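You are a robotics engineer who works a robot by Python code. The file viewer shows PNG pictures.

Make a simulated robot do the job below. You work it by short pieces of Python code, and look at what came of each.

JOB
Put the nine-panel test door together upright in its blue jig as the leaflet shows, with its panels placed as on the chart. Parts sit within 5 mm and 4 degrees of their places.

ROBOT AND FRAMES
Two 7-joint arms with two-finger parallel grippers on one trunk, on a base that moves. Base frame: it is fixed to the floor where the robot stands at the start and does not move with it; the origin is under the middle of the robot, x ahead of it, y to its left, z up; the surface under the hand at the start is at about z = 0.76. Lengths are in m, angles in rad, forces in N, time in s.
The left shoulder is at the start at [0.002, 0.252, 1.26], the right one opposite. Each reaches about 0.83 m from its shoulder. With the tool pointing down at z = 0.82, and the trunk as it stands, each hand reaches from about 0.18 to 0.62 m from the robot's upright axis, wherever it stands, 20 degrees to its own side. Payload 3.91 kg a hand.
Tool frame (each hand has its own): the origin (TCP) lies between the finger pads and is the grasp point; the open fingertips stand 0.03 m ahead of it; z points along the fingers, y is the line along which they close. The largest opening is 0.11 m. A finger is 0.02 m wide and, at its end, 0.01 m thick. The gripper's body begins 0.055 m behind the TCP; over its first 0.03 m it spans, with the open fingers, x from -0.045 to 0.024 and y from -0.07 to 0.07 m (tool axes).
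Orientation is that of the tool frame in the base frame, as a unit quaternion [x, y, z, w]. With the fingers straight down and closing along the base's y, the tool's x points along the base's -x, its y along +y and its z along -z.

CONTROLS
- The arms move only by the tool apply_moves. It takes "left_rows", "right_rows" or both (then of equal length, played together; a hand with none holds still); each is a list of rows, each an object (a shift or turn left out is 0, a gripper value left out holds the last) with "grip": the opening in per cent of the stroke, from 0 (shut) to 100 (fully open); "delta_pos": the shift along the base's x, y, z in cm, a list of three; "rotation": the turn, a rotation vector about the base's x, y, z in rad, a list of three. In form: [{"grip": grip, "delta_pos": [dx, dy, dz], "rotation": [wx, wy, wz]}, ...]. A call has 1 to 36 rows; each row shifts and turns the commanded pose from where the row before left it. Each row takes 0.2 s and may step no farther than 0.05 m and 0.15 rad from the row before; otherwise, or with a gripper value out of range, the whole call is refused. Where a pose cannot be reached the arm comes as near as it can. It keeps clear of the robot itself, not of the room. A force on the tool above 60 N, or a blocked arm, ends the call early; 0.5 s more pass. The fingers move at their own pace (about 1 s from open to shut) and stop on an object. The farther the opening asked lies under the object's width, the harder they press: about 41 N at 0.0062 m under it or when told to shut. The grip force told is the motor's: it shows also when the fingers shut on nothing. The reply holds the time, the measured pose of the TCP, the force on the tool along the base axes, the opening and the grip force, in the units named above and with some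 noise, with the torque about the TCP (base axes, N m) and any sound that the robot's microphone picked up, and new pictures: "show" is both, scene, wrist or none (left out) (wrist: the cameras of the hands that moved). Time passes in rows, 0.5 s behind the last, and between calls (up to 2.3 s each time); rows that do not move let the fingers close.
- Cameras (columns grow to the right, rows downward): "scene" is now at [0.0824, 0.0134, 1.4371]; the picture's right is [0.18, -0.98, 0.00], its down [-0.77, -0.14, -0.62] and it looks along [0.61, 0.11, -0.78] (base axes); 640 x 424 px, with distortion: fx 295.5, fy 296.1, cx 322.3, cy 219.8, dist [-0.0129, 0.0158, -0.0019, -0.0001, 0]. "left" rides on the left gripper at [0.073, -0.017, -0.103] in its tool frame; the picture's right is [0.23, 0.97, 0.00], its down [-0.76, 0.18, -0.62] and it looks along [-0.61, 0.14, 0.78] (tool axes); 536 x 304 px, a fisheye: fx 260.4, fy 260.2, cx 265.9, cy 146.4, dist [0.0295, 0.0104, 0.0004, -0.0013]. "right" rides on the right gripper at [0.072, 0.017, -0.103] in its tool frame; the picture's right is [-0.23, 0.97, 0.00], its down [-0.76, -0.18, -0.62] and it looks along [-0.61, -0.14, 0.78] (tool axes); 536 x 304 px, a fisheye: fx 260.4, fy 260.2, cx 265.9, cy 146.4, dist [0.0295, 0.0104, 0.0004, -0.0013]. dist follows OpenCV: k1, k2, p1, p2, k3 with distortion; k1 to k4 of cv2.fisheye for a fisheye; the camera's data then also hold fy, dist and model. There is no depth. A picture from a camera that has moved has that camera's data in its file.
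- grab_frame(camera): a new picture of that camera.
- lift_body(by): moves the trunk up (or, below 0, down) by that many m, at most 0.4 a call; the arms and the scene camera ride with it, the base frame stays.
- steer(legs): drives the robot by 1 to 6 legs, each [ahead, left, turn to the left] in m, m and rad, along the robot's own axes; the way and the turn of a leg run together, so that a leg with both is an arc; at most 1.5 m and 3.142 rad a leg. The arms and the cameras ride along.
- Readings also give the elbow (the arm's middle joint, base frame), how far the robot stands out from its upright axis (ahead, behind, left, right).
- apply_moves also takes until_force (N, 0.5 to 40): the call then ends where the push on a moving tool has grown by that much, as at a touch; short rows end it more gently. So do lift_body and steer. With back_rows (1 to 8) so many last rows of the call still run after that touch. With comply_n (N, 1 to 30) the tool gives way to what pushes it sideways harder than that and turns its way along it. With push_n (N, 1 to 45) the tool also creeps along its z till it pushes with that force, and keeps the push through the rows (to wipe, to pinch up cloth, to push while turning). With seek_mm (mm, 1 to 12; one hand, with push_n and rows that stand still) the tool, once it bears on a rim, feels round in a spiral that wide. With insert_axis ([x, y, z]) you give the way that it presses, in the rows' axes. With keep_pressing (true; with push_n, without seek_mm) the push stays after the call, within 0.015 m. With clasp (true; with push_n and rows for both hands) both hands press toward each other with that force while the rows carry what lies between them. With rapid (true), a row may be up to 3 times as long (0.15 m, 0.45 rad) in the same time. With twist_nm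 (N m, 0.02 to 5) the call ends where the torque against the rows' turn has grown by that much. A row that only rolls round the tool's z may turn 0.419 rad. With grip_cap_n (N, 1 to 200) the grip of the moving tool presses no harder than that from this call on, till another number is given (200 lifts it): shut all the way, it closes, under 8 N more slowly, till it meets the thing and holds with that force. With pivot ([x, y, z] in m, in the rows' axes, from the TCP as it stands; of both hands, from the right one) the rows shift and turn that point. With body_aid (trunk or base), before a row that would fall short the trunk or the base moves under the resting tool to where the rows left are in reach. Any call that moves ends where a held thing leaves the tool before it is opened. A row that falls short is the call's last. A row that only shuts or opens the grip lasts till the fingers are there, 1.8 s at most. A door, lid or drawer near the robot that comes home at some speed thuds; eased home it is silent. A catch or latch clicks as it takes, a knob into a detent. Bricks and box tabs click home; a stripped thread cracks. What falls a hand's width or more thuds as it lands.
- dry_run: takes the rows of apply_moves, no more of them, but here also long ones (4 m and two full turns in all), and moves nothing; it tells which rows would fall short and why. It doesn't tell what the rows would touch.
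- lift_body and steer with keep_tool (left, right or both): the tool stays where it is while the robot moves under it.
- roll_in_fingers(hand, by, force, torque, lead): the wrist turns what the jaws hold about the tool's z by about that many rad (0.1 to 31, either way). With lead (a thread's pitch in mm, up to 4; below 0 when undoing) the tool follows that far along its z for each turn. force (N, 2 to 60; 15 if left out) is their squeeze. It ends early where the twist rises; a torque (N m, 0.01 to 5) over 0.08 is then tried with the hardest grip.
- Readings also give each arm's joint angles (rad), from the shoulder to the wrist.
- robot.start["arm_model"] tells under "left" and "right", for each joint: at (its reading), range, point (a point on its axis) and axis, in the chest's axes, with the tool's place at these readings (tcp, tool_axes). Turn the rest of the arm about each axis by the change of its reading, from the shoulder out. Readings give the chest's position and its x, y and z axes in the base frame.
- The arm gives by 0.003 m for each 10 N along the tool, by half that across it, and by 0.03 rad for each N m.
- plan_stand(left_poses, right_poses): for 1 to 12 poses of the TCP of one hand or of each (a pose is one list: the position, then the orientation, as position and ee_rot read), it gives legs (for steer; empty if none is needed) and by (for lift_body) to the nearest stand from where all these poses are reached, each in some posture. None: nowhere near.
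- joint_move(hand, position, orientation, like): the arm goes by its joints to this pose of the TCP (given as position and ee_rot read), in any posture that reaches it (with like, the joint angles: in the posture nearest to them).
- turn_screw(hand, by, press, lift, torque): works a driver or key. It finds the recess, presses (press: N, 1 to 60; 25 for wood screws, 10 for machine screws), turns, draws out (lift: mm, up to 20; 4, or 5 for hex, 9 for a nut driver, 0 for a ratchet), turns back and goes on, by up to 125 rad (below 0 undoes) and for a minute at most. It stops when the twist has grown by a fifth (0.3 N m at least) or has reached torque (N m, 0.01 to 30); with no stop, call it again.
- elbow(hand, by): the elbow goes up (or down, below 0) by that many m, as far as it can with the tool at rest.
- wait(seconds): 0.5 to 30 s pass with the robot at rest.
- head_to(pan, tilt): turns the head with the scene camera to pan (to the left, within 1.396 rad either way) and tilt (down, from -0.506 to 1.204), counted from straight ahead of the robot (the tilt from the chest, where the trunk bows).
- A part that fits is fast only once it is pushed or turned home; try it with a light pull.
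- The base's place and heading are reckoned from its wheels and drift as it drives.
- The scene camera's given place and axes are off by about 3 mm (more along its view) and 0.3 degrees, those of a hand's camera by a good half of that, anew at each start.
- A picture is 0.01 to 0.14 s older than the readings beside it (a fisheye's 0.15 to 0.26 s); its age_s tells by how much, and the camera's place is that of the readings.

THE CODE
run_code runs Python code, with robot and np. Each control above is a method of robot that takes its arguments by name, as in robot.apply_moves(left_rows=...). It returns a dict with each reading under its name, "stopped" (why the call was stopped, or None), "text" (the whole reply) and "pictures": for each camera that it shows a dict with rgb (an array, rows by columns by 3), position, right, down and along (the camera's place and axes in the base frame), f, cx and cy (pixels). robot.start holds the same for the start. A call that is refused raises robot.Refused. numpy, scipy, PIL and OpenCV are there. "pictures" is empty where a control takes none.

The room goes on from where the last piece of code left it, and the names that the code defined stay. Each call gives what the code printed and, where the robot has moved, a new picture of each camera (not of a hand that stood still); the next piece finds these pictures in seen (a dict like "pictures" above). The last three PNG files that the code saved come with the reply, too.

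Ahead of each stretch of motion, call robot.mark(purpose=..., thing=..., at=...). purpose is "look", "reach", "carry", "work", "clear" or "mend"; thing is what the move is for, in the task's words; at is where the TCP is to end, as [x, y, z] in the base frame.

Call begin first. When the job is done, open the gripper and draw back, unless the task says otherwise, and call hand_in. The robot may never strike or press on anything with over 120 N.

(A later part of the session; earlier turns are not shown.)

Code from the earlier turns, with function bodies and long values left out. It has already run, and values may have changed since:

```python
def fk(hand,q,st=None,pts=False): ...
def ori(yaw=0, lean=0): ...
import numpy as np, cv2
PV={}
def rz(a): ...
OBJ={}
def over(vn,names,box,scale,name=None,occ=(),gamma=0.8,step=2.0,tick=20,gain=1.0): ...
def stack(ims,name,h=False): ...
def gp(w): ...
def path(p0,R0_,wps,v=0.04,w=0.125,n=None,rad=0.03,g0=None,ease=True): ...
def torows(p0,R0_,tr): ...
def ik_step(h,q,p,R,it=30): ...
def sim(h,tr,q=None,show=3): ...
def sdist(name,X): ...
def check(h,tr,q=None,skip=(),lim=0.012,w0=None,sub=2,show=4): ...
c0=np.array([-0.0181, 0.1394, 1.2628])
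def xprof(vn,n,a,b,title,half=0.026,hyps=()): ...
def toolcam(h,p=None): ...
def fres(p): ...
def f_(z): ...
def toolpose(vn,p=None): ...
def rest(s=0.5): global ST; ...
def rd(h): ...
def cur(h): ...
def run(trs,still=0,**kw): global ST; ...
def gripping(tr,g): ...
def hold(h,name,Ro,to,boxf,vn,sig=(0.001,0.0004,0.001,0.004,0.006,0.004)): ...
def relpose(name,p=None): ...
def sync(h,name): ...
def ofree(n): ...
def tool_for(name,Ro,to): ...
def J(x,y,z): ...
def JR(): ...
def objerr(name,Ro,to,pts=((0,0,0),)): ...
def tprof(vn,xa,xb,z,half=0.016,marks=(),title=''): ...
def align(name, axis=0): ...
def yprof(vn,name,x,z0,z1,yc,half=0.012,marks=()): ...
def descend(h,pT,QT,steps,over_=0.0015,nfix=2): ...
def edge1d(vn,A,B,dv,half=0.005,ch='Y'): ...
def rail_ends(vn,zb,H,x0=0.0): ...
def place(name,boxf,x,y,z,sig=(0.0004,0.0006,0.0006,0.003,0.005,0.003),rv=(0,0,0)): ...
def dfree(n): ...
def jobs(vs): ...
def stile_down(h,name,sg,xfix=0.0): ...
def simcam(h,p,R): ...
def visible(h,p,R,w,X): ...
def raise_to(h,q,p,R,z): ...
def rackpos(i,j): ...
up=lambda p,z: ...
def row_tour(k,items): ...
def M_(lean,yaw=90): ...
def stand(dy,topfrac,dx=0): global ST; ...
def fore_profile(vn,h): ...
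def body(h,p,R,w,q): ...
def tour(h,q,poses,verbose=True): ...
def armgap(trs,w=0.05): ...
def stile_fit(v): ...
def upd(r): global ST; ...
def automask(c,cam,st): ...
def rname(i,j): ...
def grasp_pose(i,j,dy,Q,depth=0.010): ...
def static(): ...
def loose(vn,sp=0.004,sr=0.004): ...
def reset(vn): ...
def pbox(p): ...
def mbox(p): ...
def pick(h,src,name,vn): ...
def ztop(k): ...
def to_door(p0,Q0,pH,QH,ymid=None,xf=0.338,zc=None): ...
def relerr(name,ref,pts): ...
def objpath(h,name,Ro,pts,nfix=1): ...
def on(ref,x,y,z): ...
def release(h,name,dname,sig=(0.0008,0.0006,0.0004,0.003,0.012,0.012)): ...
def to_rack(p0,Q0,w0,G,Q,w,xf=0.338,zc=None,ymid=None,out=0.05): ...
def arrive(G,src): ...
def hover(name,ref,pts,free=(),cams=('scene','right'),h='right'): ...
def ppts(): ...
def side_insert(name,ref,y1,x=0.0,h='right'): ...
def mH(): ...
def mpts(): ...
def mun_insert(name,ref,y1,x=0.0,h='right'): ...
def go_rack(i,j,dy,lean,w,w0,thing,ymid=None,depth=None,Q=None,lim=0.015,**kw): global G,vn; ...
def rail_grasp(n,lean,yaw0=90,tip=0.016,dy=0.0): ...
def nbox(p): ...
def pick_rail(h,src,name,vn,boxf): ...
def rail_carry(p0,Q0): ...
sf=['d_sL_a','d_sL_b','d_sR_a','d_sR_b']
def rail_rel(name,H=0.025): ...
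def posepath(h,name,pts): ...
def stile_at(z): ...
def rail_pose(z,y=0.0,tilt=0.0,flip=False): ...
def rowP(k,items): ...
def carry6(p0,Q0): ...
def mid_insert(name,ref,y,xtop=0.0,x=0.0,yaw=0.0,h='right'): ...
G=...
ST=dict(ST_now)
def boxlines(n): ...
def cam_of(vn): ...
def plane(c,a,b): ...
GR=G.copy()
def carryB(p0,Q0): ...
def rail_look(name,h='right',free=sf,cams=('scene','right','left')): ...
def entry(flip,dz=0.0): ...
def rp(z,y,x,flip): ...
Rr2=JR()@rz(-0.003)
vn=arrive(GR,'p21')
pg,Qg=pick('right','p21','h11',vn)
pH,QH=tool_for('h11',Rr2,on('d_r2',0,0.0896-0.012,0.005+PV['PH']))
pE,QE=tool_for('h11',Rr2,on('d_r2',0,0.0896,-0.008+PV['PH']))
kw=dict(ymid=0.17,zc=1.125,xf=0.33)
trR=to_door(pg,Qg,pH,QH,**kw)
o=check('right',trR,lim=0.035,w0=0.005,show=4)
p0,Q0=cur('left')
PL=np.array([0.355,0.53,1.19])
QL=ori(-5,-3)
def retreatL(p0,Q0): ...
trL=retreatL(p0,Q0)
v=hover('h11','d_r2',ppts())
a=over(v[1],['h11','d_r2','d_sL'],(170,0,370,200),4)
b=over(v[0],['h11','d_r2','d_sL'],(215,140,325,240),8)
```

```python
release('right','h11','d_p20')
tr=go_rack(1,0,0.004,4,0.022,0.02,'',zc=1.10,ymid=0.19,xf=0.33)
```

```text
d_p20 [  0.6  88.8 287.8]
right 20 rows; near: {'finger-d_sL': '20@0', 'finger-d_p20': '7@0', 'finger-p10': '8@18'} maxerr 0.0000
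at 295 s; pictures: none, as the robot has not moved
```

```python
robot.mark(purpose='reach',thing='walnut panel',at=[float(a) for a in G])
run({'right':tr},still=4)
vn=arrive(G,'p10')
_=over(vn,['p10','p22','rack'],(150,0,400,220),4,'b3.png')
pg,Qg=pick('right','p10','h12',vn)
Rr2=JR()@rz(PV['d_r2_h'])
pH,QH=tool_for('h12',Rr2,on('d_r2',0,-0.0896+0.012,0.005+PV['PH'])); print(pH)
pE,QE=tool_for('h12',Rr2,on('d_r2',0,-0.0896,-0.008+PV['PH']))
kw=dict(ymid=0.115,zc=1.13,xf=0.335)
o=check('right',to_door(pg,Qg,pH,QH,**kw),lim=0.035,w0=0.005,show=3)
_=check('right',path(pH,QH,[(pE,QE)]),q=o[-1][0],lim=0.035,w0=0.02,show=0)
```

```text
t 299.7 stopped: None {'left_mean force': [0.1, 0.34, -0.1], 'right_mean force': [0.06, -0.14, -0.1]}
right p [ 0.3822 -0.1098  0.855 ] dp mm [-0.   0.2 -1. ] dr mrad [-2.3  3.9 -1.8] F [-0.3, 0.5, -0.7] T [-0.01, -0.01, -0.01] w 0.0215 0.0 q [1.552, 1.176, -2.065, 1.676, 1.363, -1.005, -0.96] elb [0.1577, -0.2048, 1.2249]
['R68']
R68:1078/0.17
p10_dy=0.0(0.5); p10_b=-0.3(1.4)
[ 1.1  0.5  1.1 -2.8  1.  -1. ] [ 0.7 -0.2  0.3]
top in tool mm [ 4.2  0.6 10.6]
[0.4446 0.0916 1.0804]
2 tcp [ 0.382 -0.11   0.933] q [ 1.71  1.28 -2.01  1.81  1.41 -1.2  -0.99] elb [ 0.13  -0.218  1.249] err 0.0000
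5 tcp [ 0.361 -0.092  1.037] q [ 1.91  1.39 -1.91  2.    1.5  -1.48 -0.94] elb [ 0.096 -0.229  1.269] err 0.0000
8 tcp [ 0.337 -0.045  1.115] q [ 2.04  1.37 -1.81  2.16  1.64 -1.67 -0.78] elb [ 0.099 -0.228  1.286] err 0.0000
11 tcp [0.335 0.059 1.127] q [ 2.04  1.11 -1.78  2.24  1.73 -1.62 -0.44] elb [ 0.175 -0.191  1.314] err 0.0000
14 tcp [0.388 0.104 1.133] q [ 2.01  0.9  -1.77  2.04  1.75 -1.6  -0.43] elb [ 0.229 -0.147  1.328] err 0.0000
17 tcp [0.445 0.092 1.093] q [ 1.92  0.83 -1.81  1.83  1.67 -1.53 -0.58] elb [ 0.249 -0.132  1.31 ] err 0.0000
18 tcp [0.445 0.092 1.08 ] q [ 1.9   0.83 -1.82  1.83  1.65 -1.51 -0.58] elb [ 0.25  -0.132  1.305] err 0.0000
right 19 rows; near: {'held-room': '12@0', 'held-rack': '0@0', 'held-d_sR': '6@17', 'held-d_r2': '5@18', 'held-d_m11': '22@18', 'held-d_p12': '23@18', 'held-d_p11': '24@18'} maxerr 0.0000
right 3 rows; near: {'finger-d_sR': '25@2', 'held-d_sR': '1@1', 'held-d_p12': '10@2', 'held-d_m11': '9@2', 'held-d_p11': '17@2', 'held-d_r2': '0@2'} maxerr 0.0000
at 300 s; pictures: scene, right, b3.png
```

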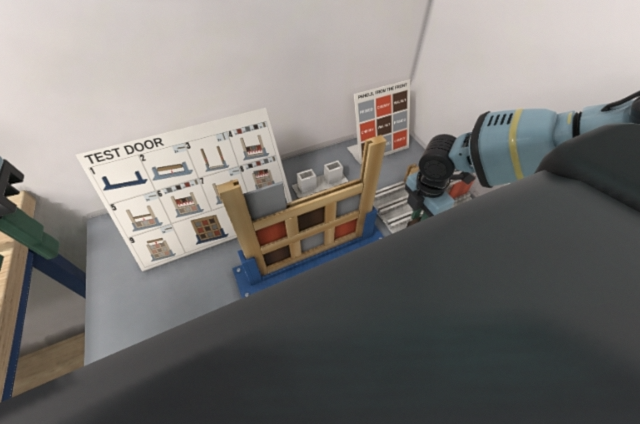

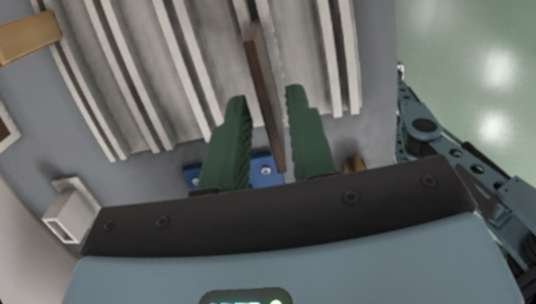

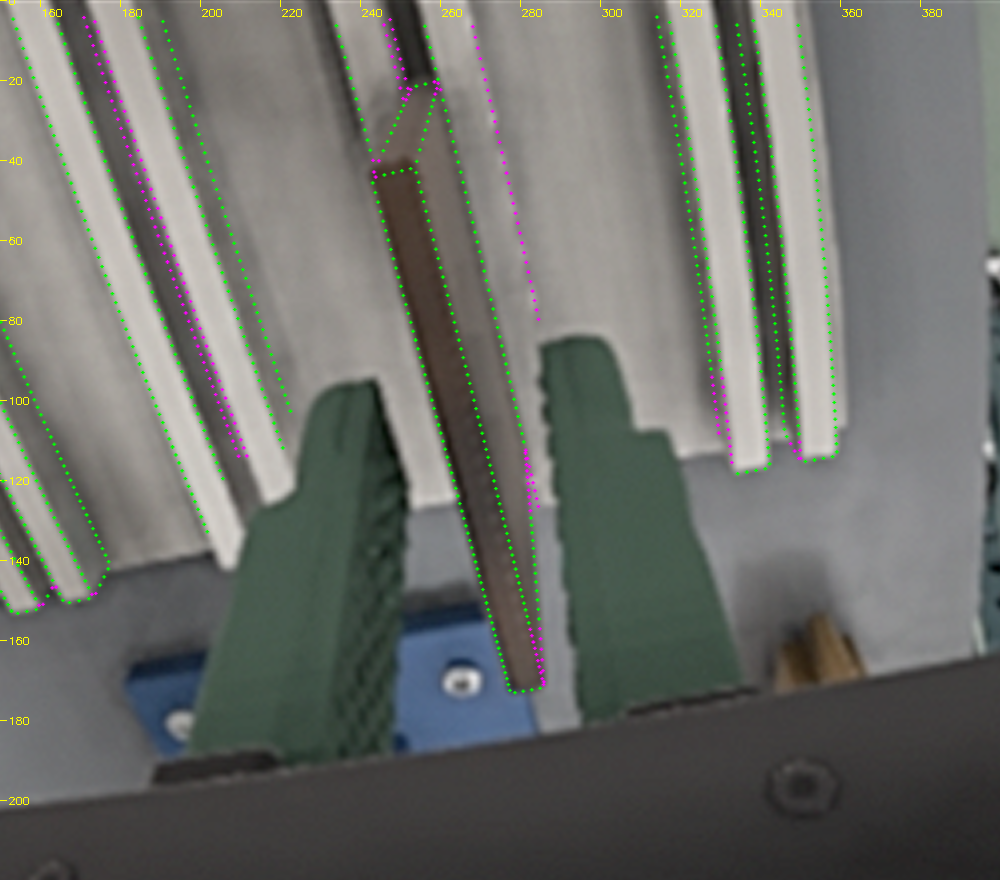

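```python
r=run({'right':[(pg,Qg,gp(0.016)),(pg,Qg,0)]})
assert 0.003<ST['right_gripper_width']<0.007
robot.mark(purpose='carry',thing='walnut panel',at=[float(a) for a in pE])
run({'right':to_door(*cur('right'),pH,QH,**kw)},still=4)
v=hover('h12','d_r2',ppts(),free=['d_r2_x','d_r2_h','d_sR_b'])
print(np.round(np.array(stile_at(0.25))*1000,2)); relerr('d_sR','d_r2',[(0,0,0.21),(0,0,0.29)])
a=over(v[1],['h12','d_r2','d_sR'],(170,0,370,200),4)
b=over(v[0],['h12','d_r2','d_sR'],(285,110,395,210),8)
_=stack([a,b],'b1.png',h=True)
```

```text
t 300.7 stopped: None {}
right p [ 0.3827 -0.1085  0.8559] dp mm [ 0.4  1.7 -0.4] dr mrad [-2.2 -3.  -0.7] F [-0.5, 0.5, -0.3] T [0.0, -0.01, 0.03] w 0.005 41.1 q [1.552, 1.178, -2.065, 1.681, 1.36, -1.005, -0.956] elb [0.1577, -0.2048, 1.2249]
t 305.4 stopped: None {'left_mean force': [-0.24, -0.04, 0.06], 'right_mean force': [0.42, 0.18, -0.4]}
right p [0.4447 0.091  1.0786] dp mm [ 0.1 -0.6 -1.8] dr mrad [ 2.  -3.5 -7.1] F [0.4, -0.3, -0.9] T [-0.01, 0.01, 0.02] w 0.005 41.1 q [1.906, 0.831, -1.831, 1.833, 1.648, -1.494, -0.567] elb [0.2498, -0.1338, 1.3095]
['S69', 'R69']
S69:689/0.19 R69:375/0.21
h12_t0=0.0(0.5); h12_t1=0.2(0.1); h12_t2=0.4(0.6); h12_r0=-0.6(3.0); h12_r1=-0.5(5.0); h12_r2=0.6(1.9); d_r2_x=0.6(0.3); d_r2_h=-2.2(2.6); d_sR_b=2.4(1.1)
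[ 0.2  1.4  0.4 -4.2 -1.5 -0.8] [-0.8 -0.2  2.5]
h12 in d_r2 rot [ 2.9 -5.  -7.4] [array([  -0.83, -117.06,   30.15]), array([ -0.26, -39.36,  30.37]), array([ -0.94, -78.44, 109.76])]
[[   0.96  140.32  250.15]
 [   0.15 -140.07  250.  ]]
d_sR in d_r2 rot [-0.5  2.4  3.9] [array([  -0.18, -140.09,   18.44]), array([   0.01, -140.05,   98.44])]
at 305 s; pictures: scene, right, b1.png
```

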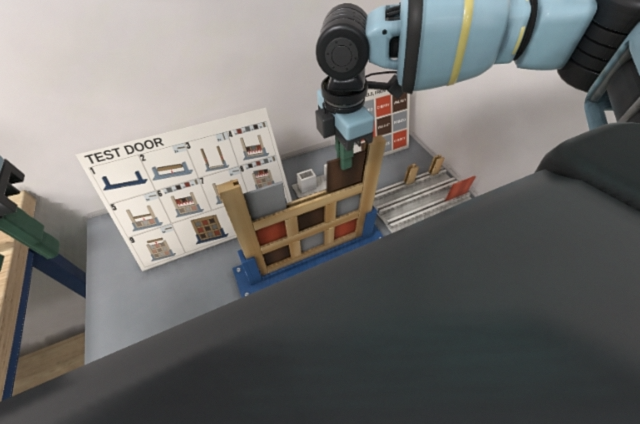

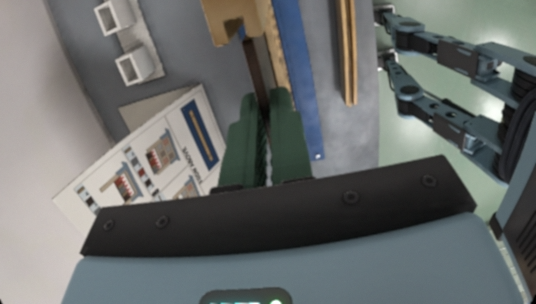

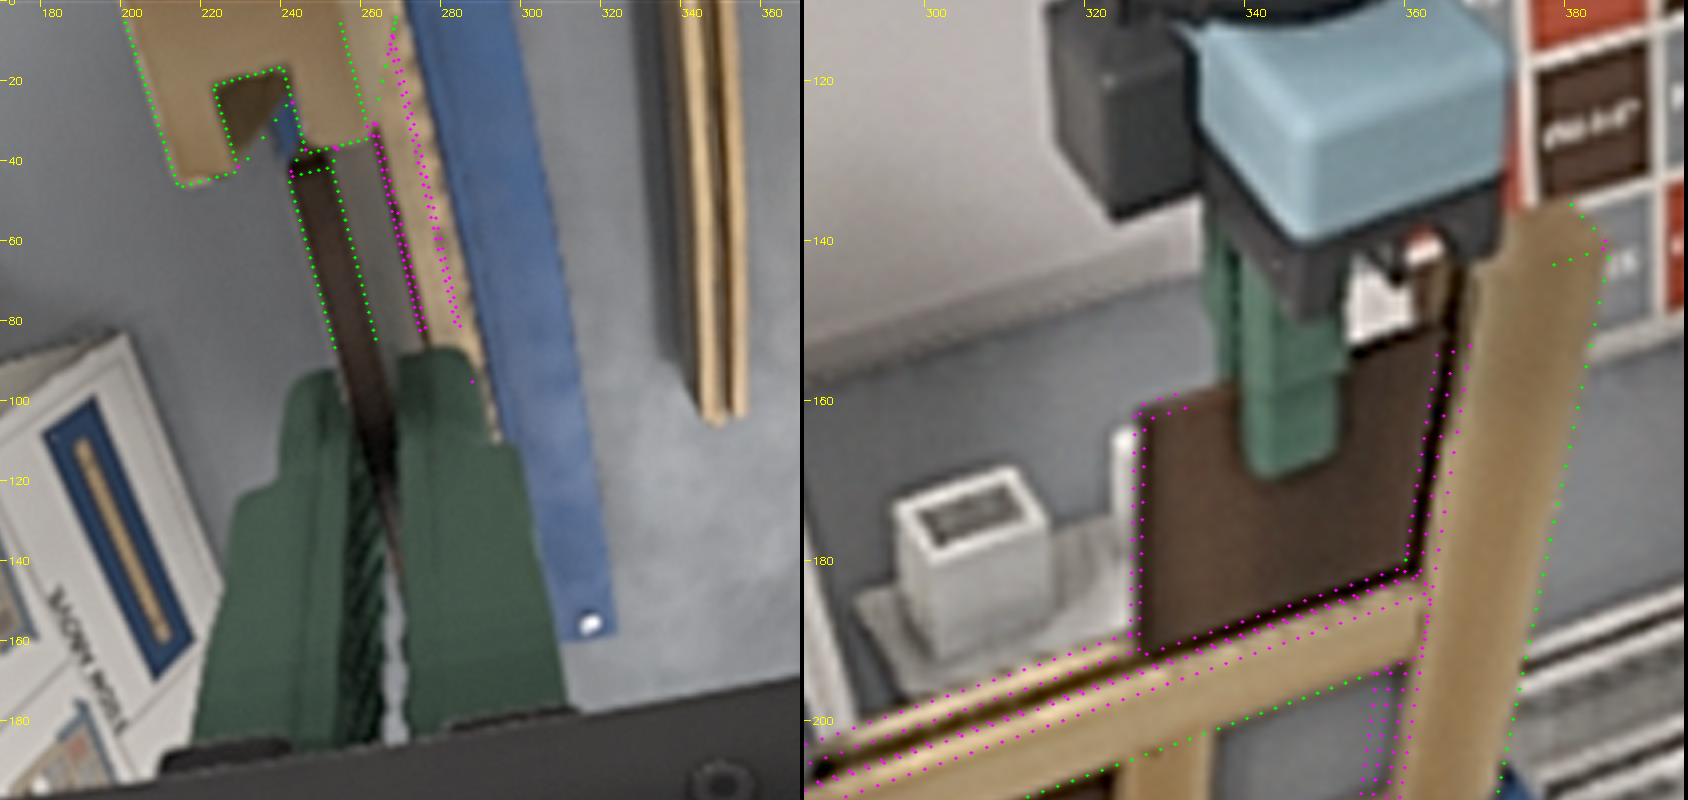

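```python
run({'right':side_insert('h12','d_r2',-0.0896,x=0.0)},until_force=4)
rest(0.5); print(ST['right_mean force'],ST['right_wrist_torque'])
v=hover('h12','d_r2',ppts(),free=['d_sR_b','d_sR_a'])
a=over(v[1],['h12','d_r2','d_sR'],(170,0,370,200),4)
b=over(v[0],['h12','d_r2','d_sR'],(285,110,395,210),8)
_=stack([a,b],'b2.png',h=True)
```

```text
t 308.8 stopped: stopped in row 15 (right hand): the force on the tool changed by as much as was asked; the commanded pose now lies on the row's line, as far along as the tool got {'stopped in row 15 (right hand)': "the force on the tool changed by as much as was asked; the commanded pose now lies on the row's line, as far along as the tool got"}
right p [0.4446 0.0805 1.0673] dp mm [-0.1  0.8  4. ] dr mrad [-4.5  1.6 -1.5] F [-1.0, 0.2, 0.7] T [0.04, -0.02, -0.04] w 0.005 41.2 q [1.881, 0.85, -1.836, 1.829, 1.621, -1.485, -0.595] elb [0.2436, -0.1369, 1.2998]
[0.18, 0.12, -0.08] [-0.04, 0.0, -0.02]
['S70', 'R70']
S70:709/0.18 R70:392/0.27
h12_t0=-0.0(0.7); h12_t1=0.1(0.2); h12_t2=0.1(0.7); h12_r0=-0.2(3.0); h12_r1=-0.2(5.0); h12_r2=0.2(2.0); d_sR_b=1.7(1.0); d_sR_a=-1.4(1.0)
[ 0.1  1.   0.2 -4.5 -0.6 -1.4] [-0.1  0.1  2.2]
h12 in d_r2 rot [-5.1 -2.3  2.6] [array([  -0.03, -128.25,   18.64]), array([ -0.23, -50.55,  18.24]), array([ -0.31, -88.99,  97.94])]
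at 309 s; pictures: scene, right, b2.png
```

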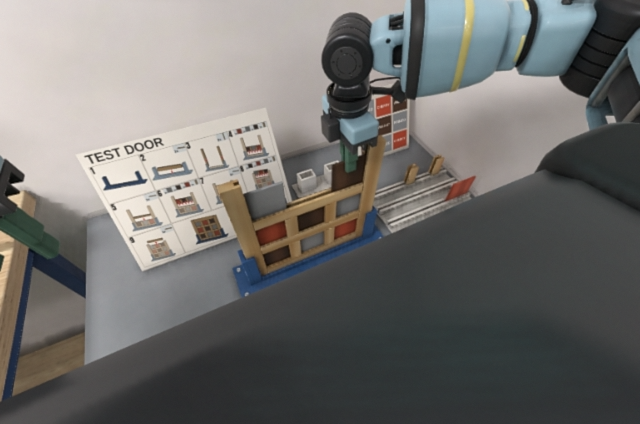

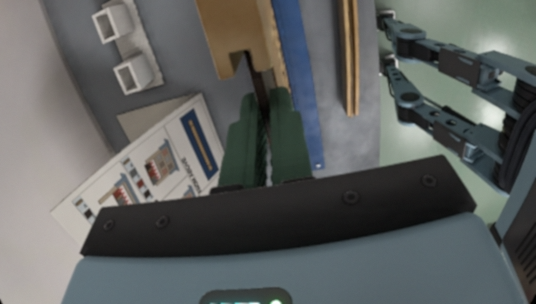

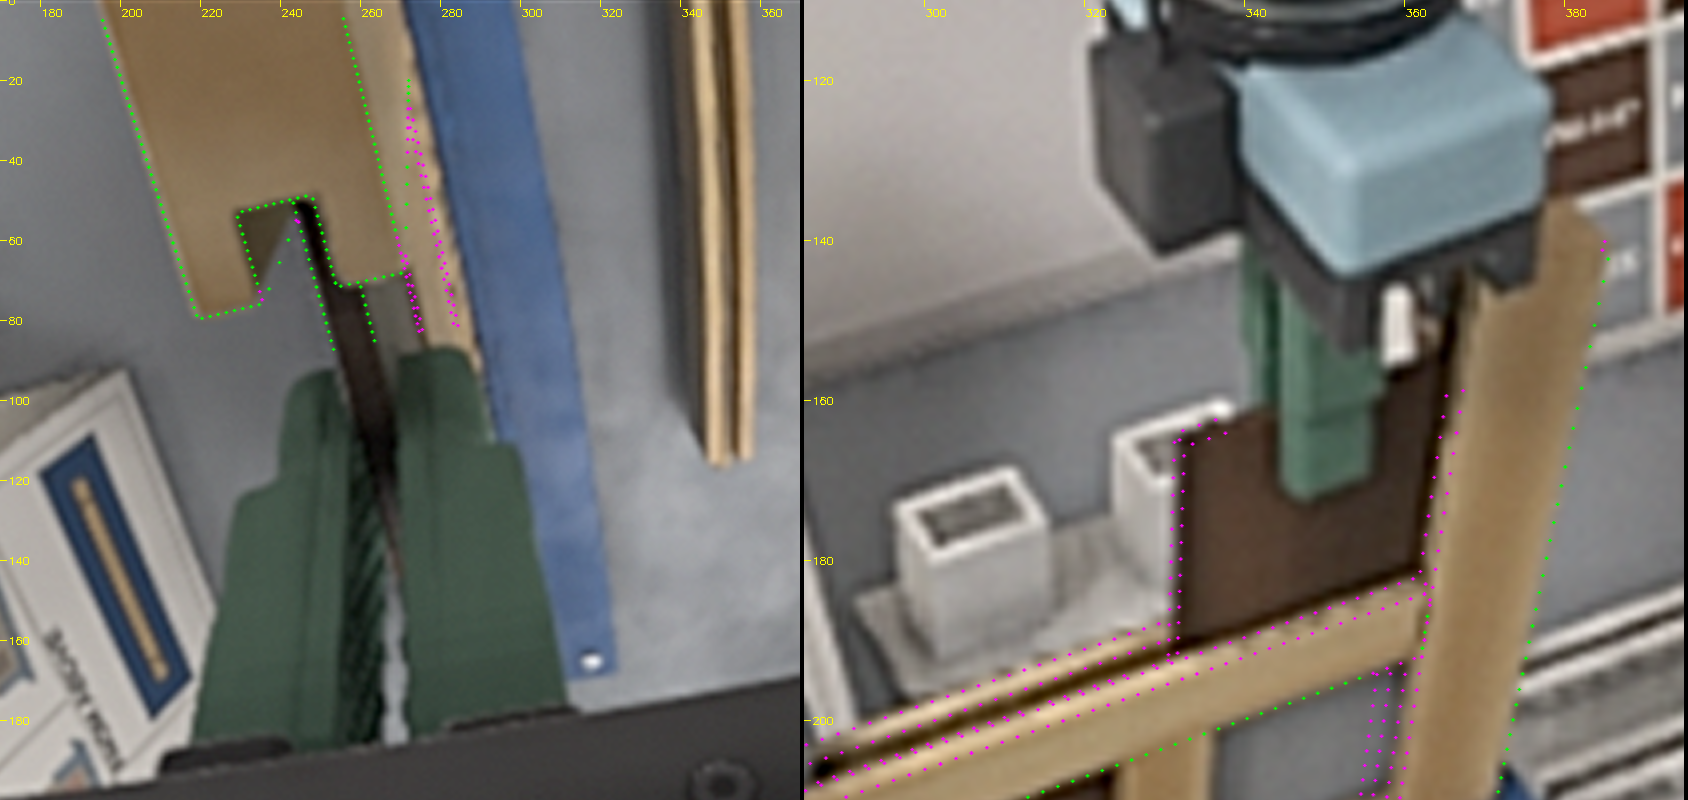

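```python
release('right','h12','d_p22')
ST_now=dict(ST); ST_real=dict(ST)
def tour2(h,q,poses):
    p,R=poses[0][:2]; S=[]; j6=0; j3=0; j7=0; emax=0
    for nm,(pp,RR) in [(a[2],a[:2]) for a in poses[1:]]:
        tr=path(p,R,[(pp,RR)],ease=False); out=sim(h,tr,q,show=0); q=out[-1][0]; p,R=np.array(pp),RR
        j6=max(j6,max(abs(o[0][5]) for o in out)); j3=max(j3,max(abs(o[0][2]) for o in out)); emax=max(emax,max(o[2] for o in out))
        if nm:
            B=body(h,p,R,0.02,q); best=(9,'')
            for k in ('wrist','fore','upper','cam'):
                for n in ('wallR','d_sR','d_sL','jig','chart'):
                    d=(sdist(n,B[k][0])-B[k][1]).min()
                    if d<best[0]: best=(d,k[0]+n[-2:])
            S.append(f'{nm}:{best[0]*1000:.0f}{best[1]} J3<{j3:.2f} J4 {q[3]:.2f} J6<{j6:.2f}'+(f' ERR{emax:.3f}' if emax>1e-3 else '')); j6=j3=emax=0
    print(' | '.join(S)); return q
def seq3(items):
    P=[]
    for nm,(i,j),dy,lean,yd,hz in items:
        Q=M_(lean); g=grasp_pose(i,j,dy,Q); d=J(0,yd+dy,0.216+(0.0715 if i<3 else 0.0647)-0.01)-0.02*Q.apply([0,0,1])
        mid=np.array([0.34,-0.02,d[2]+hz-0.01])
        P+=[(mid,Q,''),(up(g,0.95),Q,''),(g,Q,f'{nm}@rack'),(up(g,0.98),Q,''),(mid,Q,''),(up(d,d[2]+hz),Q,''),(d,Q,f'{nm}@door'),(up(d,d[2]+0.05),Q,'')]
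    return P
p0,Q0=cur('right'); pm=np.array([0.36,-0.08,1.08])
for tf in (1,0.7,0.5,0.3):
    ST=dict(ST_now); qm,_e=ik_step('right',np.array(ST_now['right_joint angles']),pm,Q0,200); ez=fk('right',qm,pts=True)[2][3][2]
    stand(ST_now['chest position'][1]-c0[1],tf,ST_now['chest position'][0]-c0[0])
    q,_e=ik_step('right',qm,pm-[0,0,0.1*(1-tf)],Q0,200)
    print('trunk',tf,'elbow',np.round(fk('right',q,pts=True)[2][3],3),ez)
    Qc=M_(8,90+np.degrees(PV['rC_h']-PV['jh'])); gC=OBJ['rC'](PV)[1]+[0,0,0.05]
    q=tour2('right',q,[(pm-[0,0,0.1*(1-tf)],Q0)]+seq3([('mR',(4,1),0,12,-0.0448,0.07),('mL',(4,2),0,18,0.0448,0.07),('M',(2,2),0.015,12,0,0.13)])+[(np.array([0.33,0.14,1.05]),Qc,''),(gC,Qc,'C@table'),(np.array([0.33,0.14,1.15]),M_(8),''),(J(0,0,0.41),M_(8),''),(J(0,0,0.33),M_(8),'C@door')])
ST=dict(ST_now)
```

```text
d_p22 [  0.  -89.  289.5]
trunk 1 elbow [ 0.098 -0.228  1.279] 1.2780569788741285
code18:52: RuntimeWarning: divide by zero encountered in scalar divide
  q=np.clip(q+dq*min(1,0.2/np.abs(dq).max()),lim[:,0],lim[:,1])
mR@rack:69fsR J3<1.93 J4 0.38 J6<1.74 | mR@door:84csR J3<1.95 J4 1.80 J6<1.73 | mL@rack:20clR J3<2.03 J4 0.19 J6<1.78 ERR0.028 | mL@door:58wsL J3<1.55 J4 0.18 J6<1.99 ERR0.442 | M@rack:19clR J3<1.60 J4 0.18 J6<2.00 ERR0.441 | M@door:89wsL J3<2.09 J4 0.18 J6<1.68 ERR0.416 | C@table:54fsR J3<1.99 J4 0.18 J6<1.68 ERR0.406 | C@door:128csR J3<1.98 J4 0.18 J6<1.68 ERR0.418
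trunk 0.7 elbow [ 0.1   -0.233  1.241] 1.2780569788741285
mR@rack:93fsR J3<1.88 J4 0.78 J6<1.83 | mR@door:84csR J3<1.88 J4 1.87 J6<1.83 | mL@rack:20clR J3<1.95 J4 0.32 J6<1.88 ERR0.008 | mL@door:58wsL J3<1.84 J4 1.73 J6<1.91 | M@rack:19clR J3<1.93 J4 1.17 J6<1.99 | M@door:89wsL J3<1.91 J4 1.81 J6<1.98 | C@table:55fsR J3<2.03 J4 2.04 J6<1.75 | C@door:128csR J3<2.00 J4 1.83 J6<1.80
trunk 0.5 elbow [ 0.102 -0.235  1.217] 1.2780569788741285
mR@rack:99clR J3<1.85 J4 0.94 J6<1.89 | mR@door:84csR J3<1.85 J4 1.91 J6<1.89 | mL@rack:20clR J3<1.90 J4 0.50 J6<1.94 | mL@door:58wsL J3<1.91 J4 1.77 J6<1.93 | M@rack:19clR J3<2.02 J4 1.27 J6<2.01 | M@door:89wsL J3<2.01 J4 1.85 J6<1.98 | C@table:48fsR J3<2.21 J4 2.12 J6<1.65 | C@door:128csR J3<2.18 J4 1.86 J6<1.71
trunk 0.3 elbow [ 0.103 -0.238  1.193] 1.2780569788741285
mR@rack:99clR J3<1.82 J4 1.06 J6<1.95 | mR@door:84csR J3<1.82 J4 1.95 J6<1.95 | mL@rack:20clR J3<1.85 J4 0.72 J6<2.00 | mL@door:58wsL J3<1.85 J4 1.81 J6<1.99 | M@rack:19clR J3<2.22 J4 1.35 J6<1.99 | M@door:89wsL J3<2.20 J4 1.88 J6<1.99 | C@table:45fsR J3<2.27 J4 2.20 J6<1.64 | C@door:128csR J3<2.24 J4 1.89 J6<1.70
at 309 s; pictures: none, as the robot has not moved
```

```python
def to_rack2(p0,Q0,w0,G,Q,w,xf=0.338,zc=None,ymid=None,out=0.05,z2=1.02):
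    wps=[(p0-out*0.3*Q0.apply([0,0,1])+[0,0,out*0.7],Q0,gp(w0)),(np.array([xf,ymid,zc]),Q0,gp(w0)),(np.array([min(xf,G[0]),max(G[1]+0.05,-0.10),z2]),Q,gp(w)),(G+[0,0,0.07],Q,gp(w)),(G,Q,gp(w))]
    return [(p0,Q0,gp(w0))]+path(p0,Q0,wps,g0=gp(w0),rad=[0.025,0.06,0.06,0.035],v=0.038)
Q=M_(22); G=grasp_pose(4,1,0.0,Q,depth=0.012)
tr=to_rack2(*cur('right'),0.02,G,Q,0.036,xf=0.345,zc=1.11,ymid=0.05)
_=check('right',tr,lim=0.035,w0=0.02,show=3)
print(robot.dry_run(right_rows=torows(*cur('right'),tr))['text'][:600])
```

```text
2 tcp [0.442 0.081 1.106] q [ 1.95  0.86 -1.8   1.84  1.68 -1.55 -0.6 ] elb [ 0.241 -0.139  1.315] err 0.0000
5 tcp [0.364 0.048 1.107] q [ 2.    1.09 -1.81  2.14  1.67 -1.58 -0.52] elb [ 0.183 -0.188  1.308] err 0.0000
8 tcp [ 0.345 -0.034  1.06 ] q [ 1.95  1.25 -1.93  2.19  1.43 -1.64 -0.63] elb [ 0.139 -0.213  1.285] err 0.0000
11 tcp [ 0.372 -0.111  1.009] q [ 1.87  1.27 -2.02  2.    1.22 -1.56 -0.78] elb [ 0.135 -0.216  1.27 ] err 0.0000
14 tcp [ 0.456 -0.157  0.965] q [ 1.76  1.08 -2.03  1.56  1.27 -1.37 -0.99] elb [ 0.19  -0.187  1.26 ] err 0.0000
17 tcp [ 0.537 -0.199  0.918] q [ 1.58  0.8  -1.99  0.93  1.41 -1.2  -1.3 ] elb [ 0.256 -0.126  1.22 ] err 0.0000
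20 tcp [ 0.547 -0.204  0.85 ] q [ 1.39  0.63 -1.96  0.58  1.49 -1.08 -1.44] elb [ 0.277 -0.08   1.166] err 0.0000
right 21 rows; near: {'finger-d_sR': '16@4', 'finger-d_p22': '7@0', 'body-d_sR': '26@9', 'finger-m41': '8@19'} maxerr 0.0000
every row is in reach
at 309 s; pictures: scene
```

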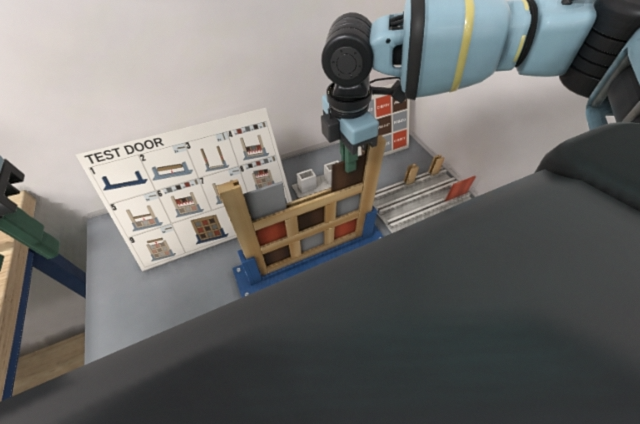

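```python
tr=to_rack2(*cur('right'),0.02,G,Q,0.036,xf=0.335,zc=1.11,ymid=0.07)
_=check('right',tr,lim=0.035,w0=0.02,show=0)
robot.mark(purpose='reach',thing='muntin',at=[float(a) for a in G])
run({'right':tr},still=4)
vn=arrive(G,'m41')
_=over(vn,['m41','m42','rack'],(150,0,400,220),4,'b3.png')
pg,Qg=pick('right','m41','h13',vn)
Rr2=JR()@rz(PV['d_r2_h'])
pH,QH=tool_for('h13',Rr2,on('d_r2',0,-0.0448+0.012,0.005+mH())); print(pH)
pE,QE=tool_for('h13',Rr2,on('d_r2',0,-0.0448,-0.008+mH()))
def to_door2(p0,Q0,pH,QH,ymid,xf=0.335,zc=1.12,z2=1.03,hz=0.05):
    return path(p0,Q0,[(p0+[0,0,0.115],Q0),(np.array([min(xf,p0[0]),max(p0[1]+0.04,-0.09),z2]),QH),(np.array([xf,ymid,zc]),QH),(pH+[0,0,hz],QH),(pH,QH)],rad=[0.04,0.06,0.06,0.03],v=0.038)
kw=dict(ymid=0.15,zc=1.12)
tr=to_door2(pg,Qg,pH,QH,**kw)
o=check('right',tr,lim=0.035,w0=0.02,show=3)
print(robot.dry_run(right_rows=torows(*cur('right'),tr))['text'][:600])
```

```text
right 21 rows; near: {'finger-d_sR': '24@3', 'finger-d_p22': '7@0', 'body-d_sR': '33@11', 'finger-m41': '8@19'} maxerr 0.0000
t 314.7 stopped: None {'left_mean force': [0.29, -0.21, -0.05], 'right_mean force': [0.07, -0.29, -0.2]}
right p [ 0.5475 -0.2026  0.8478] dp mm [ 0.9  1.  -2.6] dr mrad [ 6.9  1.7 -5. ] F [-0.5, -0.6, 0.1] T [-0.01, -0.01, 0.0] w 0.0354 0.0 q [1.372, 0.625, -1.902, 0.555, 1.459, -1.089, -1.456] elb [0.2763, -0.0792, 1.1585]
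['R71']
R71:1005/0.18
m41_dy=-0.3(0.5); m41_b=-3.3(1.5)
[ 0.4  0.1  0.6 -0.8  0.5  2.1] [ 0.   0.1 -1.3]
top in tool mm [5.6 0.2 7.9]
[0.4451 0.1396 1.0677]
2 tcp [ 0.546 -0.203  0.926] q [ 1.56  0.78 -1.93  0.86  1.4  -1.23 -1.36] elb [ 0.261 -0.12   1.217] err 0.0000
5 tcp [ 0.485 -0.17   0.983] q [ 1.75  1.03 -1.97  1.41  1.3  -1.39 -1.1 ] elb [ 0.204 -0.177  1.26 ] err 0.0000
8 tcp [ 0.391 -0.12   1.013] q [ 1.85  1.24 -1.99  1.92  1.24 -1.56 -0.84] elb [ 0.142 -0.213  1.27 ] err 0.0000
11 tcp [ 0.336 -0.047  1.046] q [ 1.91  1.24 -1.95  2.22  1.32 -1.71 -0.57] elb [ 0.144 -0.212  1.279] err 0.0000
14 tcp [0.335 0.056 1.085] q [ 1.94  0.94 -1.85  2.25  1.53 -1.78 -0.27] elb [ 0.223 -0.158  1.306] err 0.0000
17 tcp [0.355 0.139 1.116] q [ 1.96  0.66 -1.77  2.11  1.68 -1.81 -0.15] elb [ 0.28  -0.087  1.329] err 0.0000
20 tcp [0.443 0.14  1.105] q [ 1.91  0.57 -1.8   1.77  1.59 -1.78 -0.39] elb [ 0.298 -0.06   1.319] err 0.0000
22 tcp [0.445 0.14  1.068] q [ 1.85  0.56 -1.83  1.76  1.54 -1.73 -0.38] elb [ 0.303 -0.057  1.301] err 0.0000
right 23 rows; near: {'held-room': '18@0', 'held-rack': '0@0', 'body-d_sR': '29@10', 'held-d_p22': '5@21', 'finger-d_p22': '9@21', 'held-d_r2': '5@22', 'held-d_p12': '27@22', 'held-d_m11': '22@22', 'held-d_p11': '24@22'} maxerr 0.0000
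every row is in reach
at 315 s; pictures: scene, right, b3.png
```

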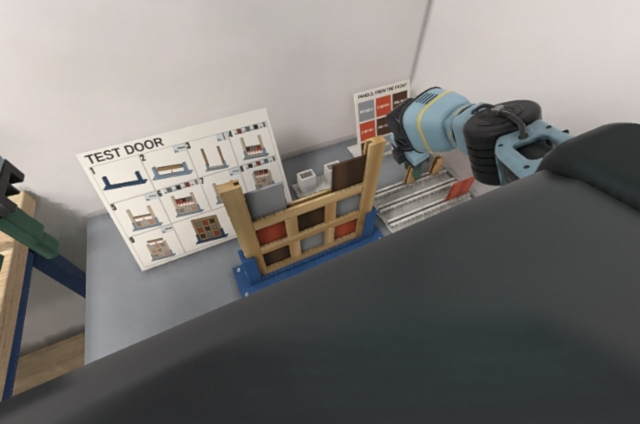

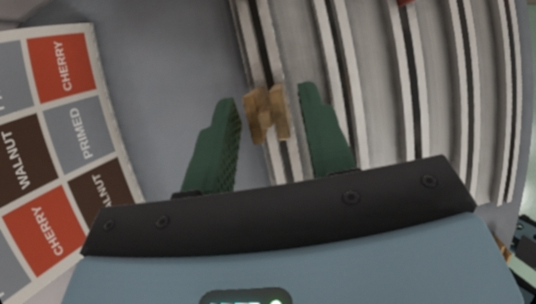

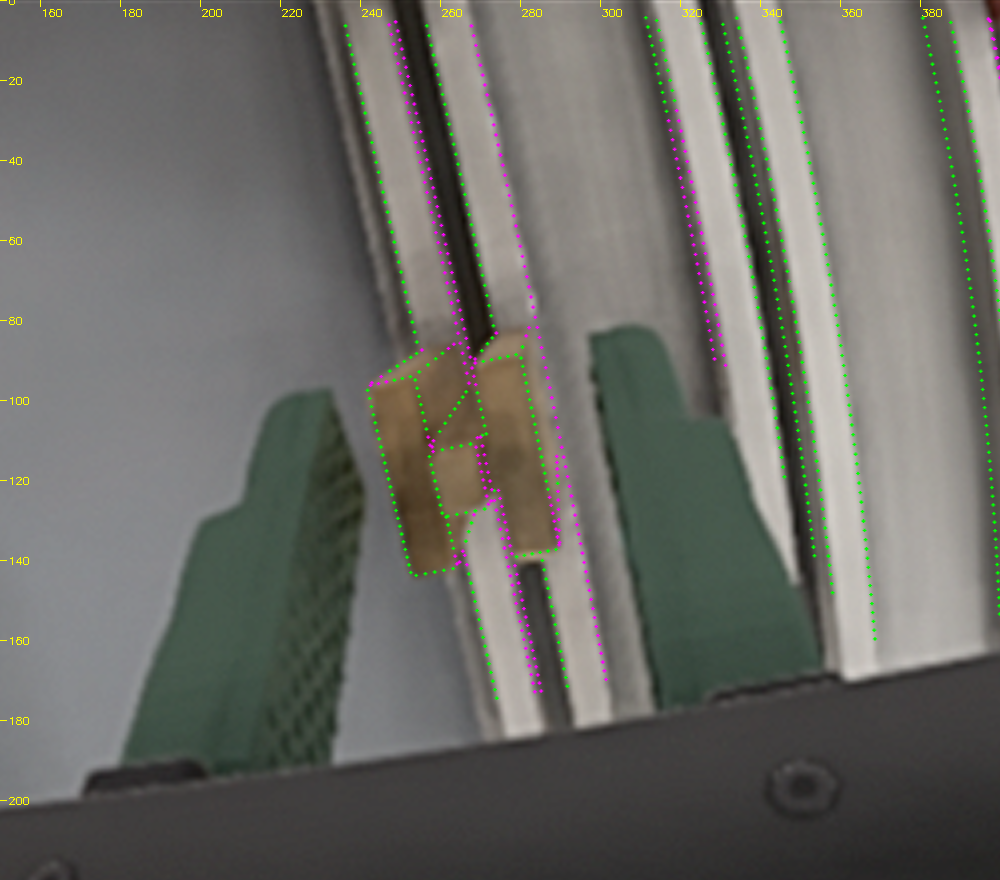

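```python
r=run({'right':[(pg,Qg,gp(0.03)),(pg,Qg,0)]})
assert 0.017<ST['right_gripper_width']<0.022
robot.mark(purpose='carry',thing='muntin',at=[float(a) for a in pE])
run({'right':to_door2(*cur('right'),pH,QH,**kw)},still=4)
place('d_p22',pbox,0.0003,-0.0894,0.2880,sig=(0.0008,0.0006,0.0008,0.003,0.012,0.012))
v=hover('h13','d_r2',mpts(),free=['d_r2_x','d_r2_h']+dfree('d_p22'))
relerr('d_p22','d_r2',[(0,PV['pW'],-PV['PH']),(0,PV['pW'],0)])
a=over(v[1],['h13','d_r2','d_sR','d_p22'],(170,0,370,200),4)
b=over(v[0],['h13','d_r2','d_sR','d_p22'],(285,115,395,215),8)
_=stack([a,b],'b1.png',h=True)
```

```text
t 315.7 stopped: None {}
right p [ 0.5475 -0.2026  0.8478] dp mm [ 1.1  0.9 -1.3] dr mrad [ 2.4 -1.8 -2.3] F [0.0, -1.0, -0.6] T [0.0, 0.01, 0.02] w 0.0193 41.0 q [1.372, 0.625, -1.902, 0.557, 1.459, -1.089, -1.456] elb [0.2718, -0.0776, 1.1623]
t 321.2 stopped: None {'left_mean force': [-0.09, 0.0, -0.14], 'right_mean force': [-0.21, -0.08, -0.42]}
right p [0.4442 0.1411 1.0672] dp mm [-0.9  1.5 -0.5] dr mrad [-3.4 -0.7 -0.9] F [-0.8, 0.8, -0.8] T [0.01, -0.06, 0.0] w 0.0193 41.5 q [1.906, 0.538, -1.911, 1.752, 1.578, -1.672, -0.379] elb [0.3011, -0.0514, 1.3151]
['S72', 'R72']
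S72:685/0.20 R72:450/0.20
h13_t0=0.0(0.4); h13_t1=-0.0(0.2); h13_t2=0.1(0.6); h13_r0=-0.0(3.0); h13_r1=-1.4(4.2); h13_r2=-0.2(2.0); d_r2_x=0.6(0.2); d_r2_h=-1.6(2.4); d_p22_x=0.2(0.3); d_p22_y=-89.4(0.4); d_p22_z=288.0(0.8); d_p22_a=-0.2(3.0); d_p22_b=-1.1(11.8); d_p22_h=-0.5(5.5)
[ 0.5  0.7  0.2 -3.1  2.5  2.2] [ 1.1 -1.2  0.6]
h13 in d_r2 rot [-0.2 -0.   1.4] [array([  0.15, -32.56,  29.97]), array([  0.15, -32.55, 101.84])]
d_p22 in d_r2 rot [-0.2 -1.1  1.1] [array([ -0.2 , -50.59,  16.96]), array([ -0.29, -50.57,  96.46])]
at 321 s; pictures: scene, right, b1.png
```

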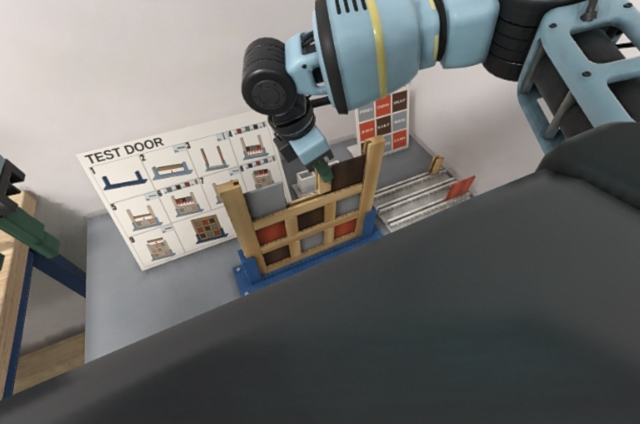

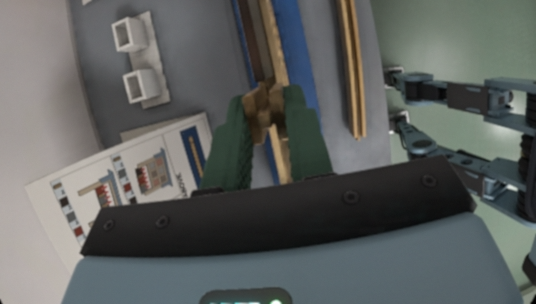

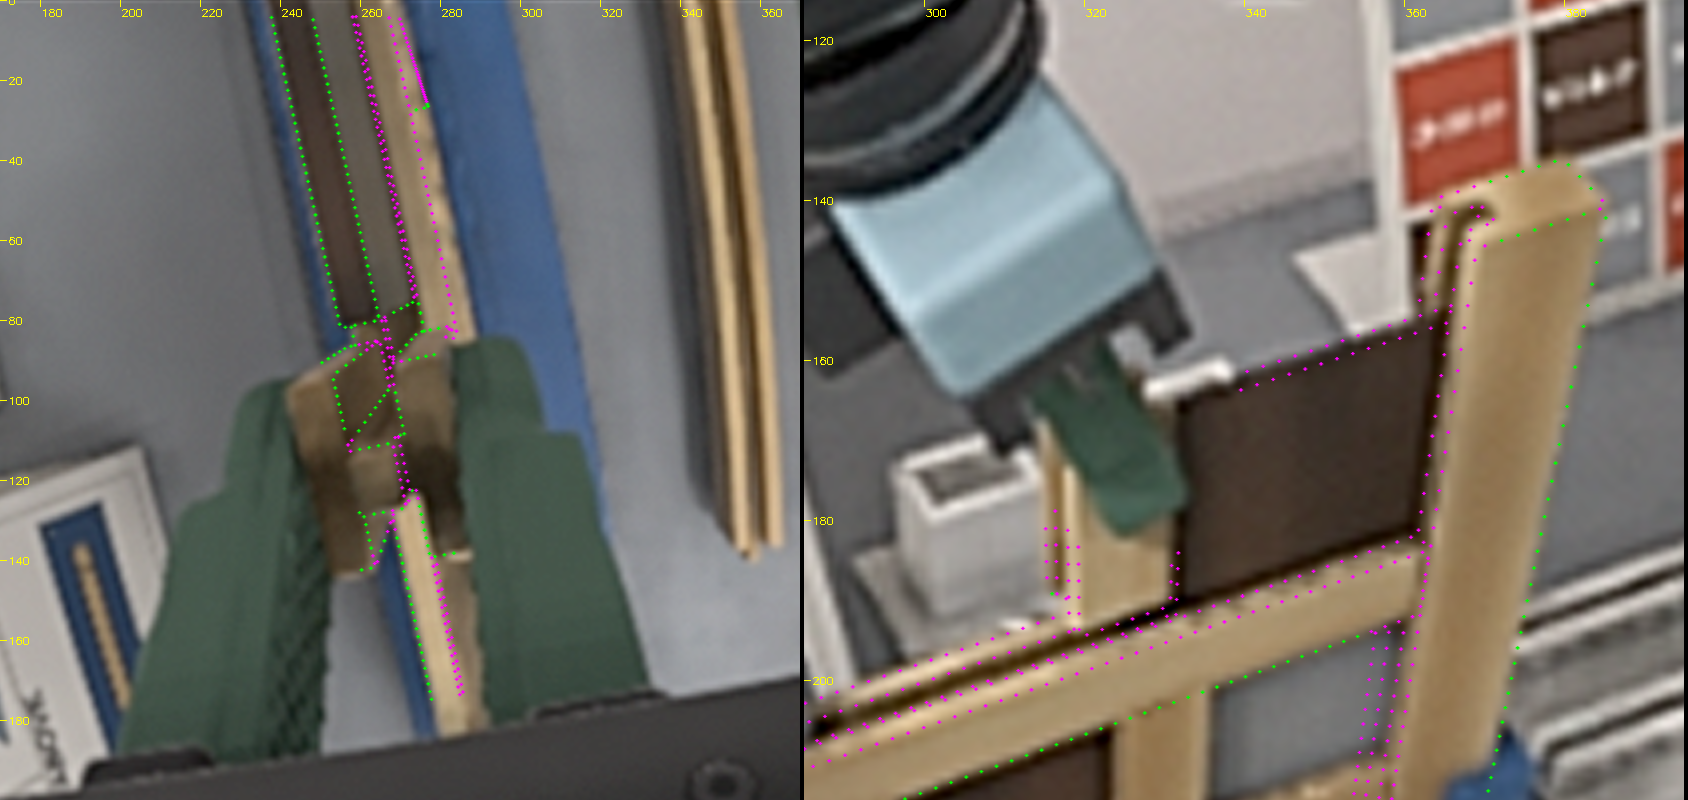

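```python
run({'right':mun_insert('h13','d_r2',-0.0448,x=-0.0001)},until_force=4)
rest(0.5); print(ST['right_mean force'],ST['right_wrist_torque'])
v=hover('h13','d_r2',mpts(),free=dfree('d_p22'))
relerr('d_p22','d_r2',[(0,PV['pW'],-PV['PH']),(0,PV['pW'],0)])
a=over(v[1],['h13','d_r2','d_sR','d_p22'],(170,0,370,200),4)
b=over(v[0],['h13','d_r2','d_sR','d_p22'],(285,115,395,215),8)
_=stack([a,b],'b2.png',h=True)
```

```text
t 324.8 stopped: stopped in row 15 (right hand): the force on the tool changed by as much as was asked; the commanded pose now lies on the row's line, as far along as the tool got {'stopped in row 15 (right hand)': "the force on the tool changed by as much as was asked; the commanded pose now lies on the row's line, as far along as the tool got"}
right p [0.4456 0.128  1.0538] dp mm [0.7 0.3 3. ] dr mrad [-2.  -0.7 -1.4] F [0.4, -0.1, 0.0] T [-0.06, -0.01, 0.01] w 0.0192 41.0 q [1.904, 0.565, -1.943, 1.768, 1.555, -1.641, -0.389] elb [0.2992, -0.0614, 1.3101]
[0.63, 0.28, 0.43] [-0.01, 0.0, 0.07]
['S73', 'R73']
S73:695/0.18 R73:421/0.27
h13_t0=-0.1(0.4); h13_t1=-0.0(0.2); h13_t2=0.1(0.6); h13_r0=0.0(3.0); h13_r1=0.1(4.5); h13_r2=0.1(2.0); d_p22_x=0.4(0.3); d_p22_y=-89.2(0.4); d_p22_z=288.1(0.8); d_p22_a=0.0(3.0); d_p22_b=-0.1(12.0); d_p22_h=0.4(6.3)
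[ 1.1  0.5  0.1 -2.9  1.3 -0.7] [0.8 0.3 1.9]
h13 in d_r2 rot [-2.9 -1.   1.3] [array([  0.09, -45.49,  19.16]), array([  0.02, -45.28,  91.03])]
d_p22 in d_r2 rot [ 0.  -0.1  2. ] [array([ -0.07, -50.33,  17.04]), array([ -0.08, -50.34,  96.54])]
at 325 s; pictures: scene, right, b2.png
```

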